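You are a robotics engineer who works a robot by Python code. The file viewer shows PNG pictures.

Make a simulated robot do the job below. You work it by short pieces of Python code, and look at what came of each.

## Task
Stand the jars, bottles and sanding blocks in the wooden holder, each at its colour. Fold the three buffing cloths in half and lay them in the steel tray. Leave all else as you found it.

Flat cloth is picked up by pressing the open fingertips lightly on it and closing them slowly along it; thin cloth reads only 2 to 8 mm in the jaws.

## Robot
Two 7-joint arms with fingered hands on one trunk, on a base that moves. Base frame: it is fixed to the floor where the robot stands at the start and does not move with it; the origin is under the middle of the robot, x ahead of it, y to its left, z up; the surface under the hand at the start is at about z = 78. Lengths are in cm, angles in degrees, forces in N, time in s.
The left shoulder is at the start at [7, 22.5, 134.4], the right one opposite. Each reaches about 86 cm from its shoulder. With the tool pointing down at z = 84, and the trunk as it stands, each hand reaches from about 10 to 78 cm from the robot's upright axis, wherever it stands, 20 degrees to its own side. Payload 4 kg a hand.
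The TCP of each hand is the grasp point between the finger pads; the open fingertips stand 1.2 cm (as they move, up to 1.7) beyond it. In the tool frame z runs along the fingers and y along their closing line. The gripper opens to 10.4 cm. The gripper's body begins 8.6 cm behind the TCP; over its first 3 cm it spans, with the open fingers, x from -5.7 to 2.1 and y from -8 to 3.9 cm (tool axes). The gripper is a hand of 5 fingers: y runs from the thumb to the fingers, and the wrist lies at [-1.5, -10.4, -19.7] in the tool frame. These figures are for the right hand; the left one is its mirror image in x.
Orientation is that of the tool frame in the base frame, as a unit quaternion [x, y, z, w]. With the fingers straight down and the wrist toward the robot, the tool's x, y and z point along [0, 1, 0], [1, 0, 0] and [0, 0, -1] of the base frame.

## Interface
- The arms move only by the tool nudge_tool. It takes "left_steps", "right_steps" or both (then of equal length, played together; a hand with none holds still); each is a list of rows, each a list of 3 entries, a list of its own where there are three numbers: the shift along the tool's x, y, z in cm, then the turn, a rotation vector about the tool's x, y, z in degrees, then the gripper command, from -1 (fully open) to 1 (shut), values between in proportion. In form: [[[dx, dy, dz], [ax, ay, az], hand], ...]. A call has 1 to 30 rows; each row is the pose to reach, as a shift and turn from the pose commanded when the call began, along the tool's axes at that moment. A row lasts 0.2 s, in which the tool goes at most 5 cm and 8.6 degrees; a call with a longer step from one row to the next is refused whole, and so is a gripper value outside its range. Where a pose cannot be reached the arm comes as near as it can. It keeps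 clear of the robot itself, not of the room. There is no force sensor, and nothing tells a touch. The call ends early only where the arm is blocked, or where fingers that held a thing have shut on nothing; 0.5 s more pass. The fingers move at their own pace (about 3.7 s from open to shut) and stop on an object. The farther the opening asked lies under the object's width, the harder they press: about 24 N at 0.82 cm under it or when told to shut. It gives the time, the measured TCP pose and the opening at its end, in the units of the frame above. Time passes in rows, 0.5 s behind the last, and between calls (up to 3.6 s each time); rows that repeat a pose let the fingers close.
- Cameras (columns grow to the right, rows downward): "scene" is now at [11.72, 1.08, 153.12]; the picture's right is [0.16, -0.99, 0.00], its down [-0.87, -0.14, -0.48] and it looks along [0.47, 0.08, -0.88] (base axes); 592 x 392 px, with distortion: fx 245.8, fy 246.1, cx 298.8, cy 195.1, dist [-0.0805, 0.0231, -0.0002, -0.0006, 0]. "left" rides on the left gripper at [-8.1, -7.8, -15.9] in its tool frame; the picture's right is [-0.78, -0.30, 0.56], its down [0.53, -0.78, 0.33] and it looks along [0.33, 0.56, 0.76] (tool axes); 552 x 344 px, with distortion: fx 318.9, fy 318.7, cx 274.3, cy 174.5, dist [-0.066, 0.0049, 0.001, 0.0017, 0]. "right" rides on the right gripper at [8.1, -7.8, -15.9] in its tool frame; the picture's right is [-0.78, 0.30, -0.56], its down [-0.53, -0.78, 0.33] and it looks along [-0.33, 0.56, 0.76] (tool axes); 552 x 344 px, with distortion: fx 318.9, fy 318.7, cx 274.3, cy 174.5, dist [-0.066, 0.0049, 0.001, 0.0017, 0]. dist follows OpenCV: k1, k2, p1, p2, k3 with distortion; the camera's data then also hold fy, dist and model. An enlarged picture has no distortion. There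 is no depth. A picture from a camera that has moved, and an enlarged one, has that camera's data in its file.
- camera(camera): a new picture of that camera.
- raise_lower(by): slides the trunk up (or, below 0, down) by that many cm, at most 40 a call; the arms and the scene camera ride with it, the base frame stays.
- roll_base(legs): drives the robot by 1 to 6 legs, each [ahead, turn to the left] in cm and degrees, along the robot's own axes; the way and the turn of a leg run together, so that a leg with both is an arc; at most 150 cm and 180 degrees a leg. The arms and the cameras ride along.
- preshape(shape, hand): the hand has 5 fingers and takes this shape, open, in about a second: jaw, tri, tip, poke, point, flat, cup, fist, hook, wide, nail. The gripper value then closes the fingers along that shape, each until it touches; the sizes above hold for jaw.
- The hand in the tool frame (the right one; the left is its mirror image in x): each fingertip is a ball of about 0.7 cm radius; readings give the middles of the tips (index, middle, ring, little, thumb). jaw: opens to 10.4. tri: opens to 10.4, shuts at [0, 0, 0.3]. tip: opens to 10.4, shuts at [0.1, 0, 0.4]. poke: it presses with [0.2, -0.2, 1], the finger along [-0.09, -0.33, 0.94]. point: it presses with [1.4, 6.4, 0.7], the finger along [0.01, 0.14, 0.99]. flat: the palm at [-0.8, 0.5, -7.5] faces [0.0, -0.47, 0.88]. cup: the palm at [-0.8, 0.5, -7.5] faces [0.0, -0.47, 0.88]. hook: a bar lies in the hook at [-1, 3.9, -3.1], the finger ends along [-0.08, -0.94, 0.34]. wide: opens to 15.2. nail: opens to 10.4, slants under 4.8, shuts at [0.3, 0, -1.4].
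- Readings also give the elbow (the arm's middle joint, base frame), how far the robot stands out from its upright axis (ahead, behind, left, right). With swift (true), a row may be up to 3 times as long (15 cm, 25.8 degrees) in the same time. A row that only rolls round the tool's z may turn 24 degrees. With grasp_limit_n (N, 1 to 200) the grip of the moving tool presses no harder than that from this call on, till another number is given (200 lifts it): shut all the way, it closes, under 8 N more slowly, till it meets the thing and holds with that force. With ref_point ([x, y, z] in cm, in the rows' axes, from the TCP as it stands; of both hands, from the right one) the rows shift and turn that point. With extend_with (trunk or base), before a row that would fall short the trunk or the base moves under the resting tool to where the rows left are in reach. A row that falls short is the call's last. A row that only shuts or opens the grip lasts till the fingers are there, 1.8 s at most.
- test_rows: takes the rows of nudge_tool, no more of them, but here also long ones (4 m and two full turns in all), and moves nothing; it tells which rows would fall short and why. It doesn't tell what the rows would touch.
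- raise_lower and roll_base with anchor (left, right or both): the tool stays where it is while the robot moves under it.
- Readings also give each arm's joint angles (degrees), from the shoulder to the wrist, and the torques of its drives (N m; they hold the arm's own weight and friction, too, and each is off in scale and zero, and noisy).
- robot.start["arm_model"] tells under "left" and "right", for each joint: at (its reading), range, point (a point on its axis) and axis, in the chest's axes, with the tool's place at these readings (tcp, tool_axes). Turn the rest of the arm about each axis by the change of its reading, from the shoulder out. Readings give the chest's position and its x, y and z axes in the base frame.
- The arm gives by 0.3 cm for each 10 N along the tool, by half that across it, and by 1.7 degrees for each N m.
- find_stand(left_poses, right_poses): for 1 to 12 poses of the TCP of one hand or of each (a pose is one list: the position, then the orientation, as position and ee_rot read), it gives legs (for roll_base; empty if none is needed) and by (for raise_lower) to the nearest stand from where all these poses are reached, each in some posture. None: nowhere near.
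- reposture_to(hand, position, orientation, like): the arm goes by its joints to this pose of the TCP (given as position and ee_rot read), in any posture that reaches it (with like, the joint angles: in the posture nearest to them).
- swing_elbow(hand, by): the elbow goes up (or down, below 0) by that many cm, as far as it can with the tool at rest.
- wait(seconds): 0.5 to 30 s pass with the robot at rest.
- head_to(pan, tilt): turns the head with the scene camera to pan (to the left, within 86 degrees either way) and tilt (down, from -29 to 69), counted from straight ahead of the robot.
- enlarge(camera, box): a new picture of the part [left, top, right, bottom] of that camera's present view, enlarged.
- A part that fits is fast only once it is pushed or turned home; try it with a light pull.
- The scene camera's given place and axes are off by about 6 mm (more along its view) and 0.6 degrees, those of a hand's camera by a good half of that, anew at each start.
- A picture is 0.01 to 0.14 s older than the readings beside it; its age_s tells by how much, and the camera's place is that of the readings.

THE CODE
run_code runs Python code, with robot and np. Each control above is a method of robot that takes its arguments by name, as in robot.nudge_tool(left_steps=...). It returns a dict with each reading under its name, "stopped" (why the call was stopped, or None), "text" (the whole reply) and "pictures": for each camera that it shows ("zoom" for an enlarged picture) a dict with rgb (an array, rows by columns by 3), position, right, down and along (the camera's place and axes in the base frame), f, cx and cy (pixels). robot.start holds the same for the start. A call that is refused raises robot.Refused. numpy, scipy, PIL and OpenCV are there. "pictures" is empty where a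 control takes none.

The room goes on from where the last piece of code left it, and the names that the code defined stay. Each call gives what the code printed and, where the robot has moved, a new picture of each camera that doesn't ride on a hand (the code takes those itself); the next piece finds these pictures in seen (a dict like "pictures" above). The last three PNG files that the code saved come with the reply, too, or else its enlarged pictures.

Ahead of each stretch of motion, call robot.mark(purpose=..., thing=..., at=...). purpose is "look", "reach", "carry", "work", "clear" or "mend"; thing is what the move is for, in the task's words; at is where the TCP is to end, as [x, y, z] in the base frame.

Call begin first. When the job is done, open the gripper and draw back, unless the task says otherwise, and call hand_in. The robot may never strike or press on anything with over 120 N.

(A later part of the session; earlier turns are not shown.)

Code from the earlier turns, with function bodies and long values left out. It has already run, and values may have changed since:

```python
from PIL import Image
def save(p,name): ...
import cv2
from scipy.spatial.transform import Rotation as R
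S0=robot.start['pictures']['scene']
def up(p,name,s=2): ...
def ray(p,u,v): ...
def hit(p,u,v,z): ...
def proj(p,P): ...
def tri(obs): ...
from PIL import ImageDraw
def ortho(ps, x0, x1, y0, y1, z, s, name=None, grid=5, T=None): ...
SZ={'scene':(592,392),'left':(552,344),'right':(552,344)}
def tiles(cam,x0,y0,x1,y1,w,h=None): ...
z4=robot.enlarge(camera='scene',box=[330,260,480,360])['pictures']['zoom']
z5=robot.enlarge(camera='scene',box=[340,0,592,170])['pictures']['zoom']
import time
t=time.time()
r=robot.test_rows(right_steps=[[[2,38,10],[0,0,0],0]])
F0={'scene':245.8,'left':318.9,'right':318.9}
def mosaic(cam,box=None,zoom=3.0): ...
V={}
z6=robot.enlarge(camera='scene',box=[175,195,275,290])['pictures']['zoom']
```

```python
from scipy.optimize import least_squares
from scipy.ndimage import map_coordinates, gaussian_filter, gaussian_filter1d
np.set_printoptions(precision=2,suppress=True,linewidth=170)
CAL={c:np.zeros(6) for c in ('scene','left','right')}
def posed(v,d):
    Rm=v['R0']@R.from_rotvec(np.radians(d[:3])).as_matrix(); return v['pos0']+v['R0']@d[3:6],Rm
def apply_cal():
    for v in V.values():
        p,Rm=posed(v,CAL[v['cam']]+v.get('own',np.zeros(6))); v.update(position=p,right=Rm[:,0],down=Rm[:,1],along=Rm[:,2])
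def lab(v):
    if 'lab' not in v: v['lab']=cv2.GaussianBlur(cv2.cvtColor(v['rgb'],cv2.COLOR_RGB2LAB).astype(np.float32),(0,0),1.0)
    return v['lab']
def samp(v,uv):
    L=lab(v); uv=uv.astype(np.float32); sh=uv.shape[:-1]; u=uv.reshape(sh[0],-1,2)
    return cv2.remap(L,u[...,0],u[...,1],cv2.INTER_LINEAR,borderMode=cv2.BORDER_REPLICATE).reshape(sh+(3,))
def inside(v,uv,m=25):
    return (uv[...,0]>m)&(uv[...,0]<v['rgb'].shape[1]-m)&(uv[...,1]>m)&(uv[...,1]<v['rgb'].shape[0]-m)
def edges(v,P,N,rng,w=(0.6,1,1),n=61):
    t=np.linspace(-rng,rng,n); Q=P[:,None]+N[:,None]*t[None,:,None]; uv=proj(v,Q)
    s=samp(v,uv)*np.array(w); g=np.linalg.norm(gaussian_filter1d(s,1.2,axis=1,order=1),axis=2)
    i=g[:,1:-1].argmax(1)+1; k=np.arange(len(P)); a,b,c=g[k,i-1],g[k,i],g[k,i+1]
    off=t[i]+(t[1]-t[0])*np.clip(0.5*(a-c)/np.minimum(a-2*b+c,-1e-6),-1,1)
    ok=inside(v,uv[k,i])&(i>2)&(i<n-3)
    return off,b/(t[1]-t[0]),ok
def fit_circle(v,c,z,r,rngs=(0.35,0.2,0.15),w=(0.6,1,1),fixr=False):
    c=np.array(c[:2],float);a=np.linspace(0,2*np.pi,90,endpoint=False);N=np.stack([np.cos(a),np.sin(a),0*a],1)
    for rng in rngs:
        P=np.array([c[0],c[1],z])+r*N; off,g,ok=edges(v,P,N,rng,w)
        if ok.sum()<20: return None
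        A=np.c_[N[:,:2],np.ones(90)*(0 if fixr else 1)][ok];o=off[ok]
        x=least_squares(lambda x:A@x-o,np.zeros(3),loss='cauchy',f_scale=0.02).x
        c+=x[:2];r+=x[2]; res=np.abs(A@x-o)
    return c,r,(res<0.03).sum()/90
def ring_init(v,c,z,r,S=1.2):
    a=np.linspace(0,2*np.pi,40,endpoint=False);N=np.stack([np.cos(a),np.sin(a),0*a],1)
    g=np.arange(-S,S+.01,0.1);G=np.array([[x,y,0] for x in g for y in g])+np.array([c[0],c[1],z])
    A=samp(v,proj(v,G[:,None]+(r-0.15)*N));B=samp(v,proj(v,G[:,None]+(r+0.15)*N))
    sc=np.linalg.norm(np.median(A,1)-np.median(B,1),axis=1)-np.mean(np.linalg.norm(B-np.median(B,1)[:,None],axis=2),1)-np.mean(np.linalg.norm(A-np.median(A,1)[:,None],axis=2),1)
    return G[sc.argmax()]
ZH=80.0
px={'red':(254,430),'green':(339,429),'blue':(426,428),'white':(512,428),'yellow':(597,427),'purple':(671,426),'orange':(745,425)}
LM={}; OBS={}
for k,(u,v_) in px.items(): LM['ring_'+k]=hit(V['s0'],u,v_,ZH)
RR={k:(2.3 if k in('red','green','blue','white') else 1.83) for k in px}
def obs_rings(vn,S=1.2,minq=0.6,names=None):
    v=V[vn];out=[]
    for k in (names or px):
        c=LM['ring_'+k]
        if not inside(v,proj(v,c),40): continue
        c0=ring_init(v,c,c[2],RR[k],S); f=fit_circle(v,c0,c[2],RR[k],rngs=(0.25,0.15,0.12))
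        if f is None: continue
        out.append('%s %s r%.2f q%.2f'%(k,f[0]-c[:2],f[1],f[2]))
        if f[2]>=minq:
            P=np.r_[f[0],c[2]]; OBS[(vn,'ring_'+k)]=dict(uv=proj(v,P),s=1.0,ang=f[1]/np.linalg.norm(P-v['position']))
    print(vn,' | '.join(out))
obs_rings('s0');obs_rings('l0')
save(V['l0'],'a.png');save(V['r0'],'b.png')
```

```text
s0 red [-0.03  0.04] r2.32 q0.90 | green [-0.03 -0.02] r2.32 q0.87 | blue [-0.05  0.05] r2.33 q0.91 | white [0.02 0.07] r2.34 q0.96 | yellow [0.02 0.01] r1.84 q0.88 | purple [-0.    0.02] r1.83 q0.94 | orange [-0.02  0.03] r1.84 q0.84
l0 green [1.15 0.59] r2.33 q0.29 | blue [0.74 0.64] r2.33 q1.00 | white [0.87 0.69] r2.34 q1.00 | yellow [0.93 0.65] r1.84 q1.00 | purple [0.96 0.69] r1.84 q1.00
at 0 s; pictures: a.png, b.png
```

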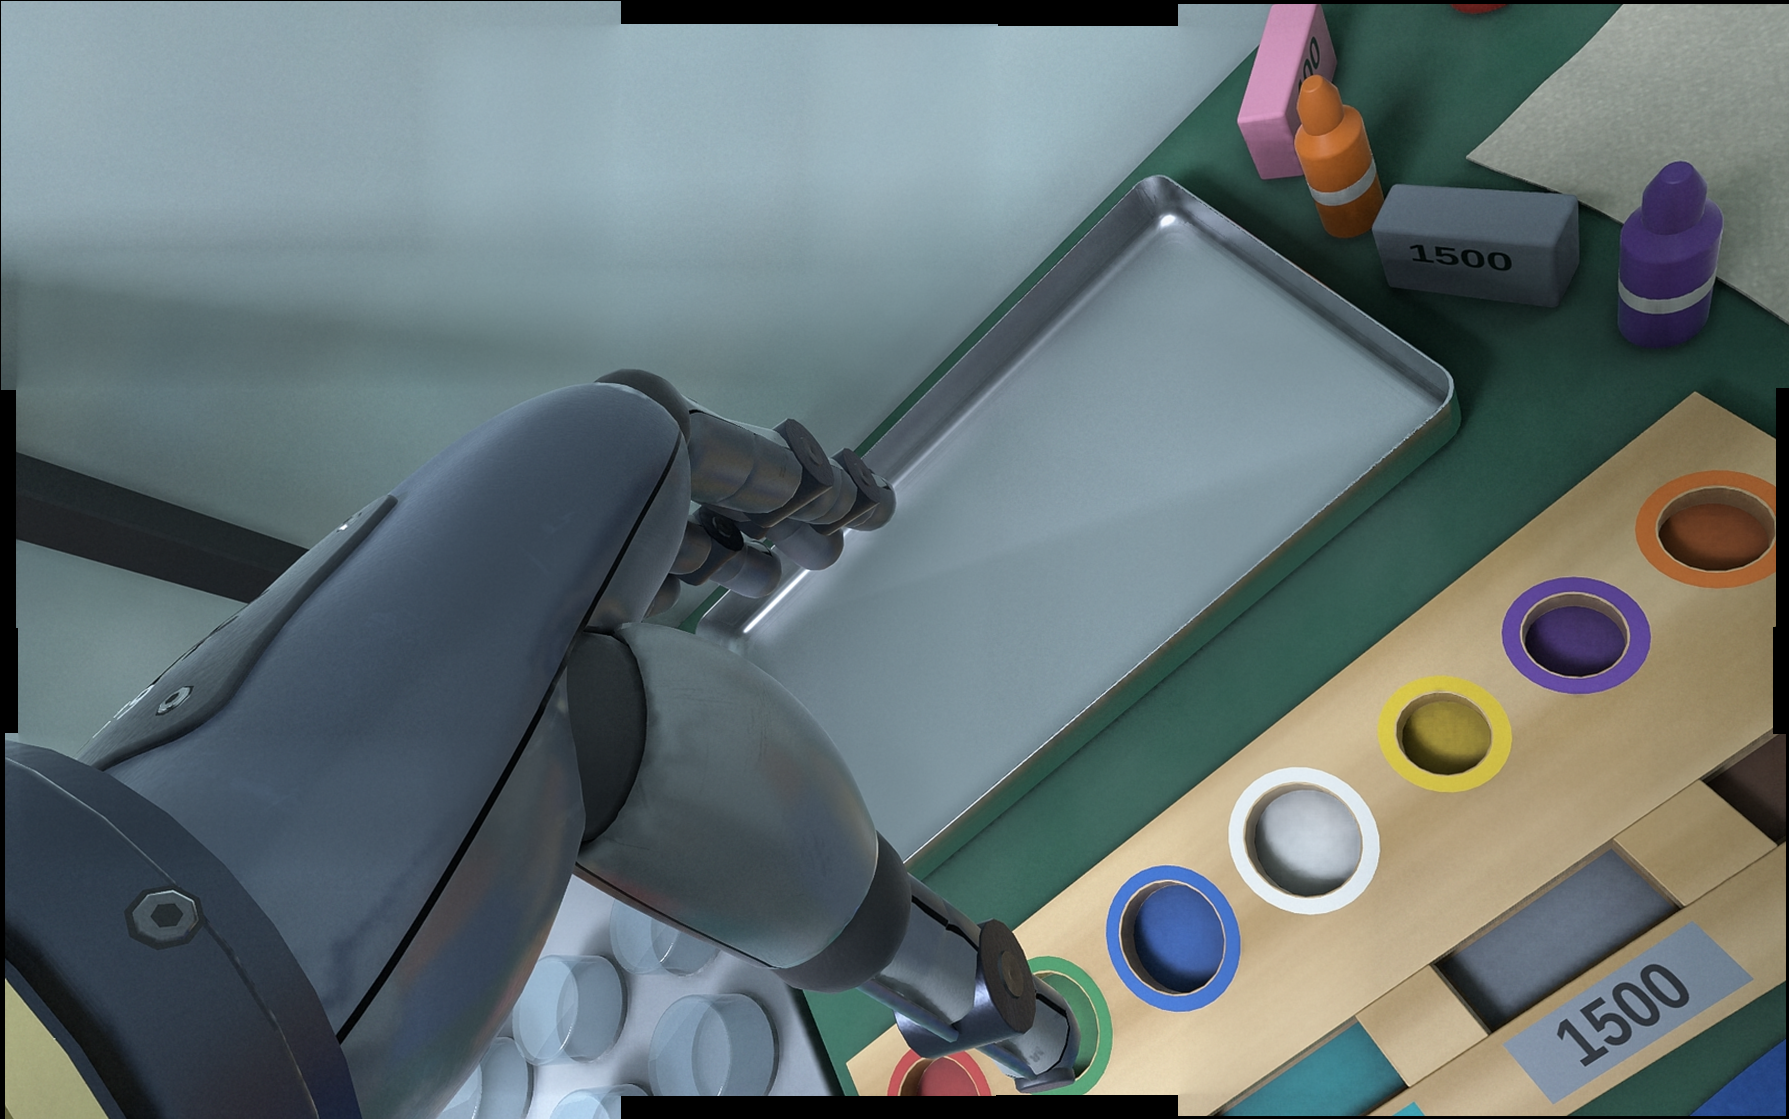

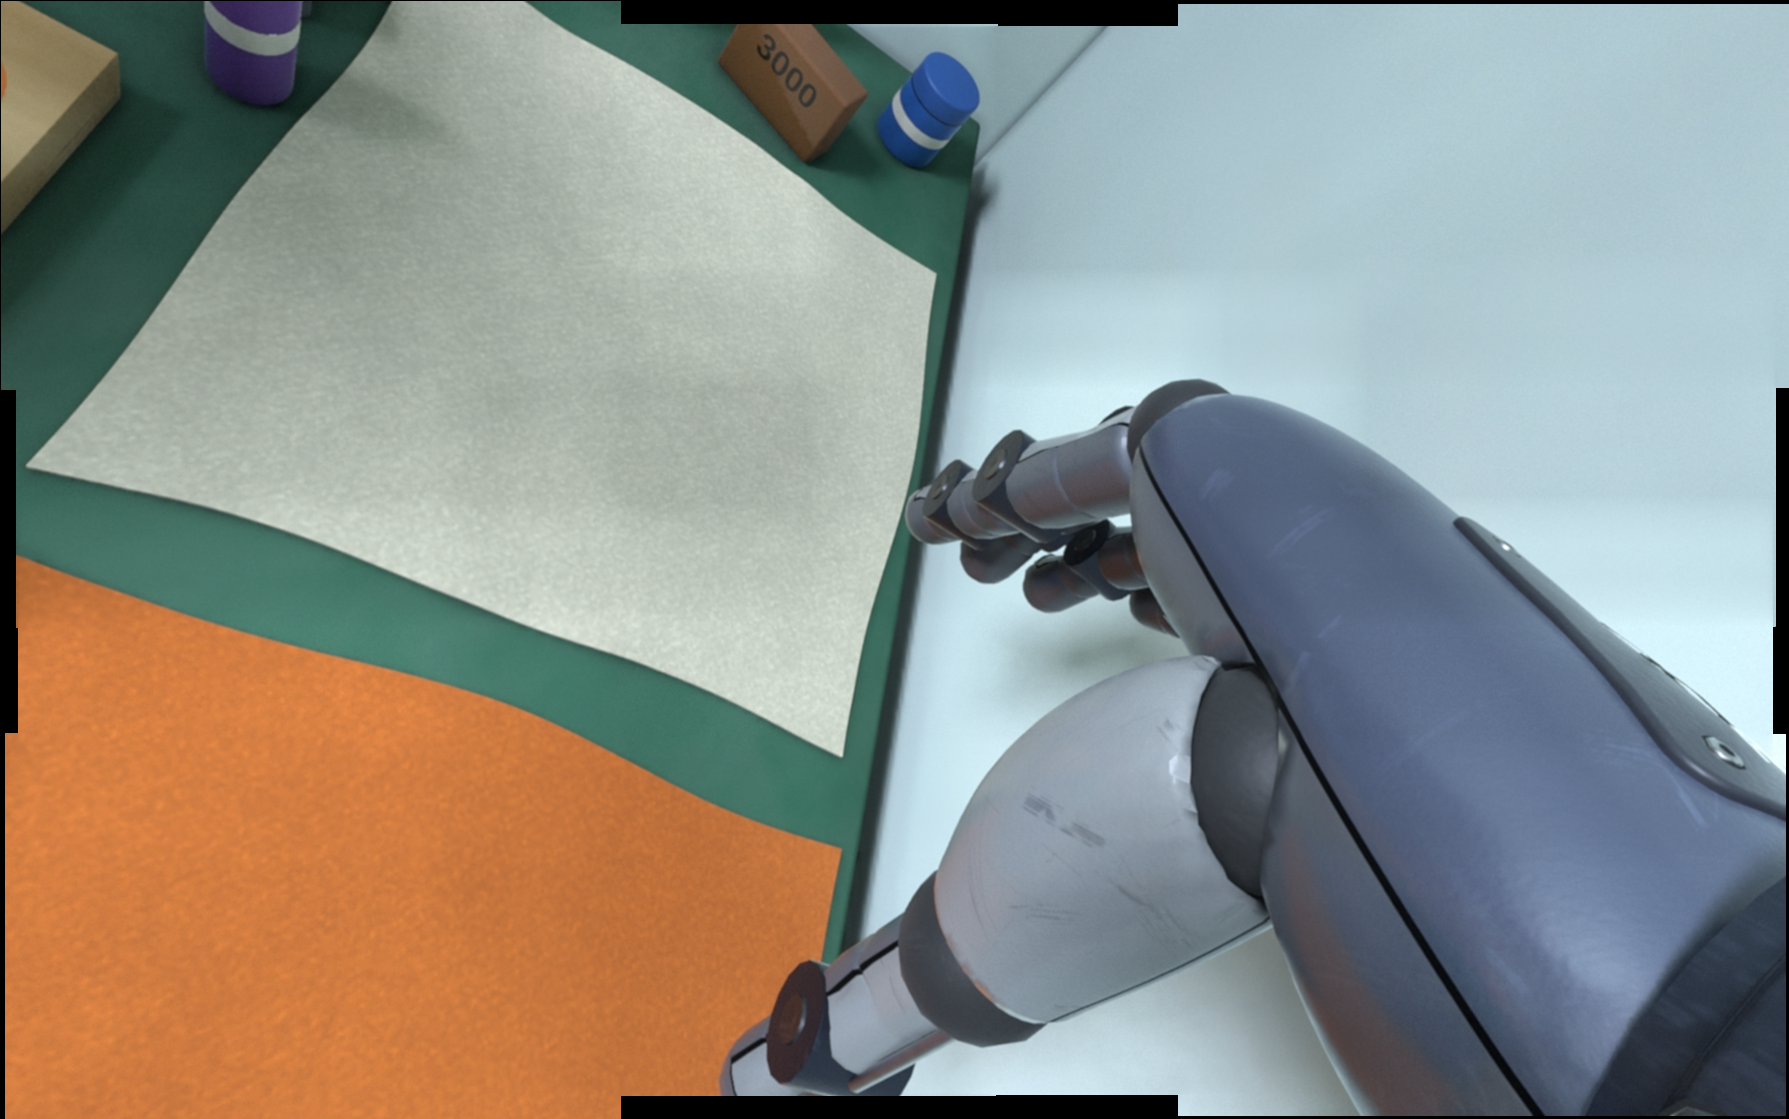

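```python
TH=np.radians(9.6)
def addobs(vn,name,u,v_,s=1.5,z=None):
    OBS[(vn,name)]=dict(uv=np.array([u,v_],float),s=s)
    if name not in LM: LM[name]=hit(V[vn],u,v_,z if z is not None else 78.1)
def crops(items,name,half=30,scale=4,ncol=6):
    ims=[]
    for vn,uv,txt,*rest in items:
        v=V[vn] if isinstance(vn,str) else vn; u,w=uv
        M=np.array([[scale,0,scale*(half-u)],[0,scale,scale*(half-w)]],float)
        c=cv2.warpAffine(v['rgb'],M,(2*half*scale,2*half*scale),flags=cv2.INTER_CUBIC)
        I=Image.fromarray(c);d=ImageDraw.Draw(I);m=half*scale
        d.line([(m-12,m),(m-3,m)],fill='red');d.line([(m+3,m),(m+12,m)],fill='red');d.line([(m,m-12),(m,m-3)],fill='red');d.line([(m,m+3),(m,m+12)],fill='red')
        if rest: rr=rest[0]*scale; d.ellipse([m-rr,m-rr,m+rr,m+rr],outline='yellow')
        d.text((2,2),txt,fill='yellow'); ims.append(np.array(I))
    while len(ims)%ncol: ims.append(np.zeros_like(ims[0]))
    Image.fromarray(np.vstack([np.hstack(ims[i:i+ncol]) for i in range(0,len(ims),ncol)])).save(name)
for n,u,v_ in [('wc_fl',828,244),('wc_fr',1174.5,241),('wc_nl',852.5,551.5),('oc_fl',869,582.5),('oc_nl',885,1007),('oc_nr',1359.5,1020),('bc_fl',431,596),('bc_fr',832.5,592),('bc_nl',393,1020),('bc_nr',861.5,1016),('oc_fr',1271,594)]: addobs('s0',n,u,v_)
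for n,u,v_ in [('h_fr',788,381.5),('h_fl',216,388),('h_nl',186,561),('h_nr',801,556)]: addobs('s0',n,u,v_,z=ZH)
addobs('l0','wc_fl',1466,157);addobs('l0','h_fr',1695.5,391.5);addobs('l0','h_fl',846,1063)
addobs('r0','wc_nl',25,466);addobs('r0','wc_fr',936.5,273);addobs('r0','wc_nr',843,757.5);addobs('r0','oc_fr',841.5,849);addobs('r0','h_fr',118,54)
crops([(k[0],o['uv'],k[0]+' '+k[1]) for k,o in OBS.items() if not k[1].startswith('ring')],'a.png',half=20,scale=5)
st=robot.start
def toolT(r,h): return np.array(r[h+'_position'],float),R.from_quat(r[h+'_ee_rot']).as_matrix()
it=[]
for vn,h in (('l0','left'),('r0','right'),('s0','left'),('s0','right')):
    p,Rm=toolT(st,h)
    for i in (0,1,2,4):
        P=p+Rm@np.array(st[h+'_fingertips'][i]); it.append((vn,proj(V[vn],P),'%s %s %d'%(vn,h,i),0.7*V[vn]['f']/((P-V[vn]['position'])@V[vn]['along'])))
crops(it,'b.png',half=60,scale=2,ncol=4)
```

```text
at 0 s; pictures: a.png, b.png
```

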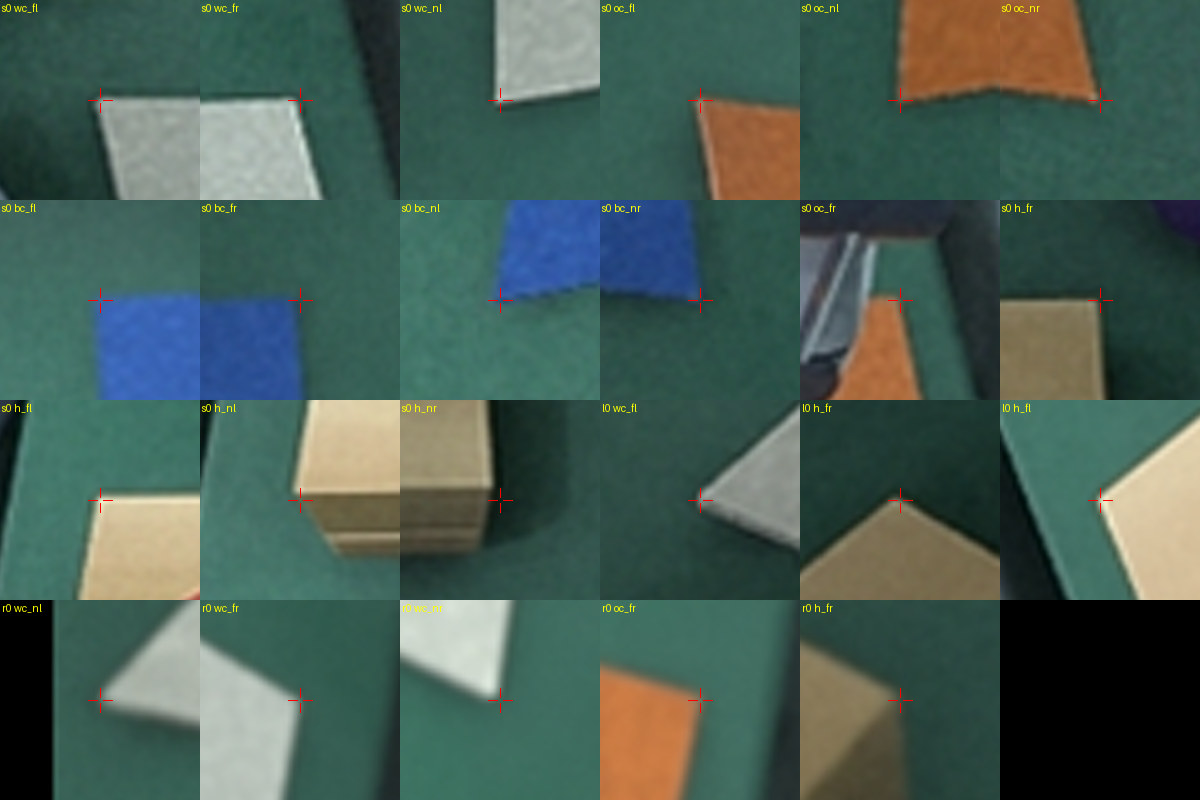

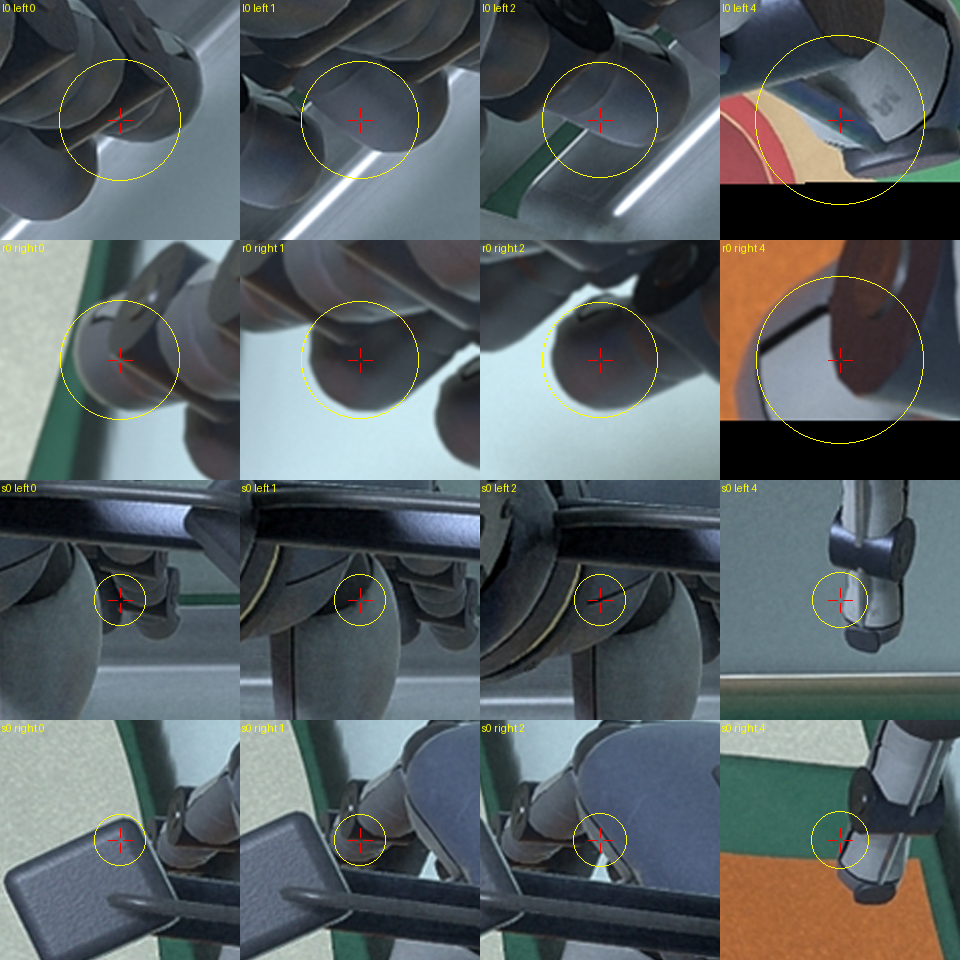

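```python
OBS[('s0','h_nl')]['uv']+=[-1.3,-1.5];OBS[('s0','h_nr')]['uv']+=[-1.5,-2.5];OBS[('s0','h_fl')]['uv']+=[0,-1];OBS[('s0','bc_fl')]['uv']+=[-0.6,-0.8];OBS[('s0','oc_fl')]['uv']+=[-0.5,-0.3];OBS[('r0','h_fr')]['uv']+=[0,-1]
KNOWN=[] # (view, P, uv, sigma)
def known(vn,h,r,i,duv,s):
    p,Rm=toolT(r,h);P=p+Rm@np.array(r[h+'_fingertips'][i]);KNOWN.append((vn,P,proj(V[vn],P)+np.array(duv),s))
known('l0','left',st,0,(15,-13),5);known('l0','left',st,1,(18,-9),4);known('l0','left',st,2,(19,-11),4)
known('r0','right',st,0,(3,-2),4);known('r0','right',st,1,(1,0),4);known('r0','right',st,2,(1,-1),4)
known('s0','left',st,4,(16,9),4);known('s0','right',st,4,(15,14),4)
ZT=78.0
def plane_of(n):
    if n.startswith(('ring','h_','lab')): return 'h'
    if n[1:3]=='c_': return 'c'
    return None
def BA(verbose=True):
    global ZH,ZC
    vs=sorted({k[0] for k in OBS}|{k[0] for k in KNOWN}); ls=sorted({k[1] for k in OBS})
    cams=['scene','left','right']; iv={n:18+6*i for i,n in enumerate(vs)}; o=18+6*len(vs); il={n:o+3*i for i,n in enumerate(ls)}; o2=o+3*len(ls)
    x0=np.r_[np.concatenate([CAL[c] for c in cams]),np.concatenate([V[n].get('own',np.zeros(6)) for n in vs]),np.concatenate([LM[n] for n in ls]),ZH,globals().get('ZC',78.2)]
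    sg={'scene':np.array([.45,.45,.45,.45,.45,.7]),'left':np.array([.3,.3,.3,.28,.28,.4]),'right':np.array([.3,.3,.3,.28,.28,.4])}
    byv={n:[(k[1],o_) for k,o_ in OBS.items() if k[0]==n] for n in vs}
    def res(x,det=False):
        out=[];D={}
        for j,c in enumerate(cams): out.append(x[6*j:6*j+6]/sg[c])
        for n in vs:
            v=V[n];own=x[iv[n]:iv[n]+6];j=cams.index(v['cam']);out.append(own/np.array([.06,.06,.06,.05,.05,.05]))
            p,Rm=posed(v,x[6*j:6*j+6]+own)
            P=[x[il[l]:il[l]+3] for l,_ in byv[n]]+[k[1] for k in KNOWN if k[0]==n]
            uv=[o_['uv'] for _,o_ in byv[n]]+[k[2] for k in KNOWN if k[0]==n]; s=[o_['s'] for _,o_ in byv[n]]+[k[3] for k in KNOWN if k[0]==n]
            q=(np.array(P)-p)@Rm; e=q[:,:2]/q[:,2:]*v['f']+[v['cx'],v['cy']]-np.array(uv)
            out.append((e/np.array(s)[:,None]).ravel()); D[n]=(e,[l for l,_ in byv[n]]+['K']*99)
        for l in ls:
            pl=plane_of(l)
            if pl=='h': out.append([(x[il[l]+2]-x[o2])/0.02])
            elif pl=='c': out.append([(x[il[l]+2]-x[o2+1])/0.05])
        out.append([(x[o2+1]-78.2)/0.5])
        return D if det else np.concatenate(out)
    sol=least_squares(res,x0,loss='soft_l1',f_scale=2.0); x=sol.x
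    for j,c in enumerate(cams): CAL[c]=x[6*j:6*j+6].copy()
    for n in vs: V[n]['own']=x[iv[n]:iv[n]+6].copy()
    for l in ls: LM[l]=x[il[l]:il[l]+3].copy()
    ZH=x[o2];ZC=x[o2+1];apply_cal()
    sd=np.sqrt(np.diag(np.linalg.pinv(sol.jac.T@sol.jac)))
    if verbose:
        for j,c in enumerate(cams): print(c,CAL[c],'+-',sd[6*j:6*j+6])
        print('ZH %.2f+-%.2f ZC %.2f+-%.2f'%(ZH,sd[o2],ZC,sd[o2+1]),'ring_white',LM['ring_white'],sd[il['ring_white']:il['ring_white']+3])
        for n,(e,nm) in res(x,True).items():
            m=np.linalg.norm(e,axis=1); print(n,'n%d rms %.1f max %.1f %s'%(len(m),np.sqrt((m**2).mean()),m.max(),nm[m.argmax()]),V[n]['own'])
BA()
for k,v in LM.items(): print(k,v)
```

```text
scene [ 0.42 -0.55 -0.41 -0.05 -0.03 -0.02] +- [0.22 0.22 0.15 0.32 0.31 0.25]
left [-0.09 -0.04  0.29 -0.36  0.24 -0.22] +- [0.24 0.25 0.19 0.13 0.12 0.24]
right [-0.15  0.13  0.16 -0.04 -0.05  0.39] +- [0.24 0.24 0.18 0.12 0.11 0.24]
ZH 79.88+-0.33 ZC 78.33+-0.33 ring_white [58.55 18.56 79.88] [0.2  0.13 0.33]
l0 n10 rms 1.2 max 2.5 K [-0.   -0.    0.01 -0.01  0.01 -0.  ]
r0 n8 rms 1.2 max 3.1 K [-0.01  0.01  0.01 -0.   -0.    0.01]
s0 n24 rms 0.5 max 1.7 K [ 0.01 -0.01 -0.01 -0.   -0.   -0.  ]
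ring_red [55.52 35.05 79.88]
ring_green [56.52 29.56 79.88]
ring_blue [57.54 24.07 79.88]
ring_white [58.55 18.56 79.88]
ring_yellow [59.55 13.06 79.88]
ring_purple [60.42  8.33 79.88]
ring_orange [61.28  3.63 79.88]
wc_fl [78.91 -0.09 78.32]
wc_fr [ 83.35 -24.61  78.33]
wc_nl [53.96 -4.33 78.33]
oc_fl [52.01 -5.52 78.33]
oc_nl [26.83 -8.74 78.33]
oc_nr [ 30.44 -33.46  78.33]
bc_fl [46.52 21.13 78.33]
bc_fr [50.96 -3.39 78.33]
bc_nl [21.72 16.85 78.33]
bc_nr [26.16 -7.56 78.33]
oc_fr [ 55.39 -30.07  78.32]
h_fr [65.22  1.29 79.88]
h_fl [58.38 38.57 79.88]
h_nl [45.63 36.26 79.88]
h_nr [52.44 -1.01 79.88]
wc_nr [ 58.44 -28.89  78.33]
at 0 s; pictures: none, as the robot has not moved
```

```python
TH=np.radians(10.35); RT=R.from_rotvec([0,0,TH]).as_matrix()
def toT(P): return np.asarray(P,float)@RT
def toB(P): return np.asarray(P,float)@RT.T
ZT=78.15
def seg(a,b,n=10,m=0.12):
    t=np.linspace(m,1-m,n)[:,None];P=a+(b-a)*t;return P,np.tile((b-a)/np.linalg.norm(b-a),(n,1))
def cyl_edges(base,axis,r,z0,z1,o,top=True,bot=True,sides=True):
    axis=axis/np.linalg.norm(axis);d=o-base;d=d-axis*(d@axis);D=np.linalg.norm(d);e1=d/D;e2=np.cross(axis,e1);a0=np.arccos(min(r/D,0.99));out=[]
    def arc(z,a):
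        N=np.cos(a)[:,None]*e1+np.sin(a)[:,None]*e2;return base+axis*z+r*N,np.cross(axis,N)
    if top: out.append(arc(z1,np.linspace(a0+.1,2*np.pi-a0-.1,16)))
    if top==2: out.append(arc(z1,np.linspace(-a0+.2,a0-.2,12)))
    if bot: out.append(arc(z0,np.linspace(-a0+.1,a0-.1,14)))
    if sides:
        for s in (1,-1):
            N=np.cos(a0)*e1+s*np.sin(a0)*e2;out.append(seg(base+axis*z0+r*N,base+axis*z1+r*N,12))
    return out
def box_edges(c,Rm,dims,o,inner=True):
    h=np.array(dims)/2;q=Rm.T@(o-c);out=[]
    for ax in range(3):
        b,cc=[i for i in range(3) if i!=ax]
        for sb in (1,-1):
            for sc in (1,-1):
                nv=int(sb*q[b]>h[b])+int(sc*q[cc]>h[cc])
                A=np.zeros(3);A[b]=sb*h[b];A[cc]=sc*h[cc];B=A.copy();A[ax]=-h[ax];B[ax]=h[ax]
                out.append((nv,seg(c+Rm@A,c+Rm@B,12 if ax!=1 else 6)))
    return out
def fit_model(model,x0,views,rngs=(10,6,4),sig=None,draw=None,pad=40,sc=3,mask=None):
    x=np.array(x0,float);x00=x.copy()
    for rng in rngs:
        data=[]
        for v in views:
            P,T,use=model(x,v);uv=proj(v,P);t=proj(v,P+0.01*T)-uv;t/=np.linalg.norm(t,axis=1)[:,None]+1e-9;n=np.c_[-t[:,1],t[:,0]]
            ts=np.arange(-rng,rng+.01,0.5);U=uv[:,None]+n[:,None]*ts[None,:,None]
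            s=sum(samp(v,U+k*t[:,None]) for k in (-1.5,0,1.5))/3*np.array([.6,1,1]);g=np.linalg.norm(gaussian_filter1d(s,1.5,axis=1,order=1),axis=2)*2
            gw=g*np.exp(-0.5*(ts/(rng*1.0))**2);i=gw[:,1:-1].argmax(1)+1;k=np.arange(len(P))
            ok=use&inside(v,uv,8)&(g[k,i]>1.0)&(i>1)&(i<len(ts)-2)
            if mask is not None: ok&=mask(v,P,uv)
            data.append((v,uv+n*ts[i][:,None],n,ok))
        def res(x):
            o=[(((proj(v,model(x,v)[0])-tg)*n).sum(1))[ok] for v,tg,n,ok in data]
            if sig is not None:o.append((x-x00)/np.array(sig))
            return np.concatenate(o)
        sol=least_squares(res,x,loss='cauchy',f_scale=max(0.8,rng/5));x=sol.x
    e=res(x); q=(np.abs(e)<1.2).mean()
    if draw is not None:
        for v,tg,n,ok in data:
            P,T,use=model(x,v);uv=proj(v,P);c=(uv.min(0)+uv.max(0))/2;half=(uv.max(0)-uv.min(0)).max()/2+15;s=150/half
            M=np.array([[s,0,150-s*c[0]],[0,s,150-s*c[1]]]);im=cv2.warpAffine(v['rgb'],M,(300,300),flags=cv2.INTER_CUBIC)
            for p_,u_ in zip(uv,use):
                if u_: cv2.circle(im,tuple(int(round(a*16)) for a in (M@np.r_[p_,1])),16,(255,0,255),-1,cv2.LINE_AA,4)
            draw.append(im)
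    return x,q
def sheet(ims,name,ncol=5):
    ims=list(ims)
    while len(ims)%ncol: ims.append(np.zeros_like(ims[0]))
    Image.fromarray(np.vstack([np.hstack(ims[i:i+ncol]) for i in range(0,len(ims),ncol)])).save(name)
EZ=np.array([0,0,1.])
def pack(es): P=np.vstack([e[0] for e in es]);return P,np.vstack([e[1] for e in es]),np.ones(len(P),bool)
def jar_model(x,v): return pack(cyl_edges(np.array([x[0],x[1],ZT]),EZ,x[2],0,x[3],v['position'],top=2))
def bot_model(x,v):
    b=np.array([x[0],x[1],ZT]);return pack(cyl_edges(b,EZ,x[2],0,x[3],v['position'],top=False))
def boxpack(es):
    P=np.vstack([e[1][0] for e in es]);T=np.vstack([e[1][1] for e in es]);use=np.concatenate([np.full(len(e[1][0]),e[0]>=1) for e in es]);return P,T,use
def blk_model(x,v):
    return boxpack(box_edges(np.array([x[0],x[1],ZT+x[5]/2]),R.from_rotvec([0,0,np.radians(x[2])]).as_matrix(),x[3:6],v['position']))
s0=V['s0'];dr=[];OB={}
for n,u,v_,vs in [('jar_white',189,655,['s0']),('jar_green',203,953,['s0']),('jar_red',921,142,['s0']),('jar_blue',1127,123,['s0','r0'])]:
    c=hit(s0,u,v_,ZT+4.5);x,q=fit_model(jar_model,[c[0],c[1],1.6,4.5],[V[k] for k in vs],draw=dr);OB[n]=x;print(n,x,q)
for n,u,v_,vs in [('bot_purple',815,356,['s0','l0','r0']),('bot_orange',773,224,['s0','l0']),('bot_yellow',976,150,['s0'])]:
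    c=hit(s0,u,v_,ZT);x,q=fit_model(bot_model,[c[0],c[1],1.2,5.2],[V[k] for k in vs],draw=dr,sig=[2,2,.2,.05]);OB[n]=x;print(n,x,q)
for n,a,b,vs in [('blk_teal',(265,634),(306,715),['s0']),('blk_grey',(768,229),(811,288),['s0','l0']),('blk_pink',(768,145),(832,112),['s0','l0']),('blk_brown',(996,153),(1077,173),['s0','r0'])]:
    A=hit(s0,*a,ZT+3.8);B=hit(s0,*b,ZT+3.8);c=(A+B)/2;an=np.degrees(np.arctan2(*(A-B)[1::-1]))
    x,q=fit_model(blk_model,[c[0],c[1],an,6,1.7,3.8],[V[k] for k in vs],draw=dr);OB[n]=x;print(n,x,q)
sheet(dr,'a.png')
```

```text
jar_white [38.58 32.95  1.68  4.14] 0.9393939393939394
jar_green [22.65 26.61  1.61  4.43] 0.7878787878787878
jar_red [85.81 -5.68  1.68  4.14] 0.9393939393939394
jar_blue [ 90.25 -20.05   1.7    4.19] 0.946969696969697
bot_purple [68.75 -0.27  1.18  5.2 ] 0.8504672897196262
bot_orange [80.08  4.08  1.2   5.2 ] 0.8666666666666667
bot_yellow [ 90.08 -10.04   1.2    5.2 ] 1.0
blk_teal [38.34 26.91 42.41  5.89  1.9   4.38] 0.9777777777777777
blk_grey [74.15  2.52 35.37  5.91  1.96  3.77] 0.9075144508670521
blk_pink [ 86.13   3.03 136.65   5.9    1.94   3.77] 0.8855421686746988
blk_brown [ 85.26 -13.89  74.23   5.88   2.04   3.78] 0.9696969696969697
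at 0 s; pictures: a.png
```

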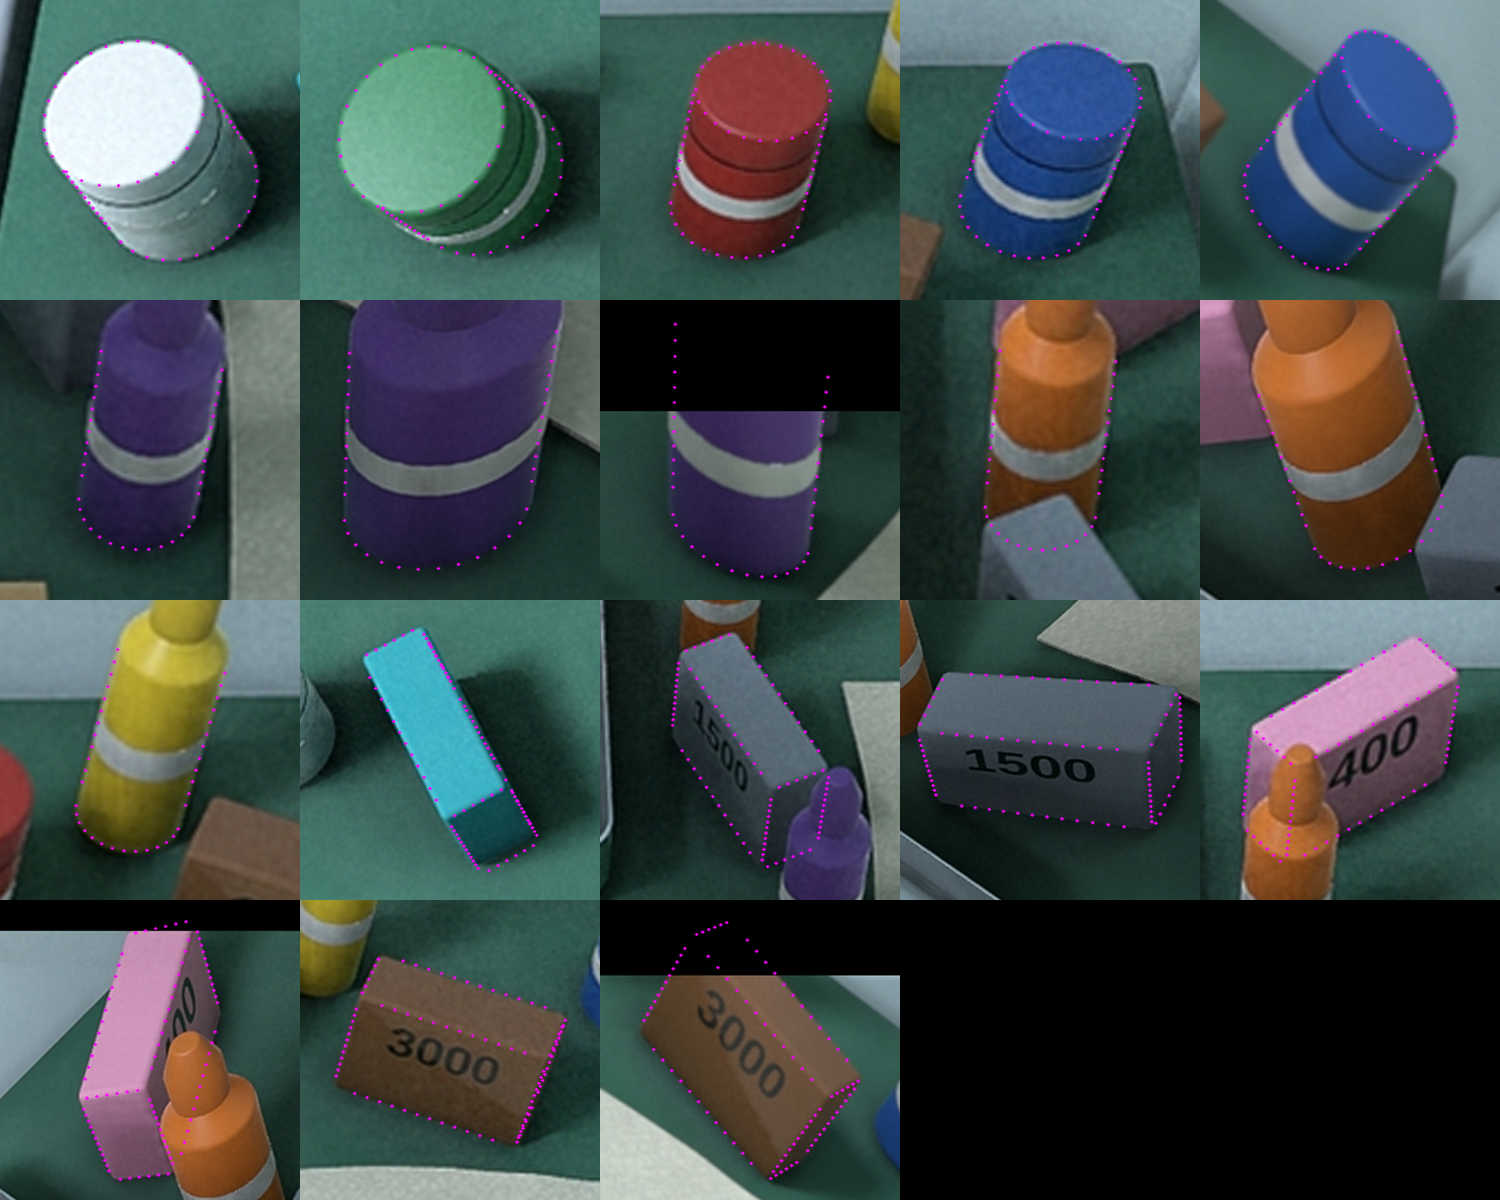

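```python
def orthoT(ps,x0,x1,y0,y1,z,s,name=None,grid=5): return ortho(ps,x0,x1,y0,y1,z,s,name,grid,T=toB)
orthoT([s0],50,66,-12,30,ZH,36,'a.png',grid=1);orthoT([V['l0']],50,66,-10,18,ZH,54,'b.png',grid=1)
for k in px: print(k,toT(LM['ring_'+k]))
for k,x in OB.items(): print(k,toT([x[0],x[1],0])[:2], x[2]-10.35 if k.startswith('blk') else '')
for k in LM:
    if not k.startswith('ring'): print(k,toT(LM[k]))
print('bottle tip',tri([(s0,826,285),(V['l0'],1682,172)]),tri([(s0,779,150),(V['l0'],1315,82)]))
print('tray',tri([(s0,710,125),(V['l0'],1160,176)]),tri([(s0,722,312),(V['l0'],1452,392)]))
print('table',[toT(hit(s0,u,v_,ZT)) for u,v_ in [(76,1052),(1396,1043),(1155,114)]],toT(hit(V['r0'],979,124,ZT)))
orthoT([s0],64,93,-14,32,80.5,30,'c.png',grid=2);
```

```text
red [60.91 24.5  79.88]
green [60.91 18.92 79.88]
blue [60.92 13.34 79.88]
white [60.93  7.74 79.88]
yellow [60.93  2.15 79.88]
purple [60.93 -2.66 79.88]
orange [60.93 -7.44 79.88]
jar_white [43.87 25.48] 
jar_green [27.06 22.11] 
jar_red [ 83.4 -21. ] 
jar_blue [ 85.18 -35.94] 
bot_purple [ 67.58 -12.62] 
bot_orange [ 79.51 -10.38] 
bot_yellow [ 86.81 -26.06] 
blk_teal [42.55 19.58] 32.061799135494084
blk_grey [ 73.39 -10.84] 25.022315750505093
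blk_pink [ 85.28 -12.49] 126.30410199113456
blk_brown [ 81.38 -28.99] 63.87922866966512
wc_fl [ 77.61 -14.26  78.32]
wc_fr [ 77.57 -39.18  78.33]
wc_nl [ 52.3  -13.96  78.33]
oc_fl [ 50.18 -14.78  78.33]
oc_nl [ 24.82 -13.42  78.33]
oc_nr [ 23.94 -38.38  78.33]
bc_fl [49.56 12.43 78.33]
bc_fr [ 49.52 -12.49  78.33]
bc_nl [24.4  12.67 78.33]
bc_nr [ 24.38 -12.14  78.33]
oc_fr [ 49.09 -39.54  78.32]
h_fr [ 64.39 -10.45  79.88]
h_fl [64.36 27.45 79.88]
h_nl [51.4  27.47 79.88]
h_nr [ 51.41 -10.42  79.88]
wc_nr [ 52.3  -38.92  78.33]
bottle tip (array([68.43, -0.21, 86.17]), [0.01, 0.01]) (array([79.47,  4.16, 86.25]), [0.03, 0.03])
tray (array([84.06,  9.47, 83.01]), [0.16, 0.16]) (array([69.13,  6.41, 81.08]), [0.14, 0.14])
table [array([22.97, 29.25, 78.15]), array([ 22.8 , -40.07,  78.15]), array([ 90.38, -40.31,  78.15])] [ 90.44 -40.27  78.15]
at 0 s; pictures: a.png, b.png, c.png
```

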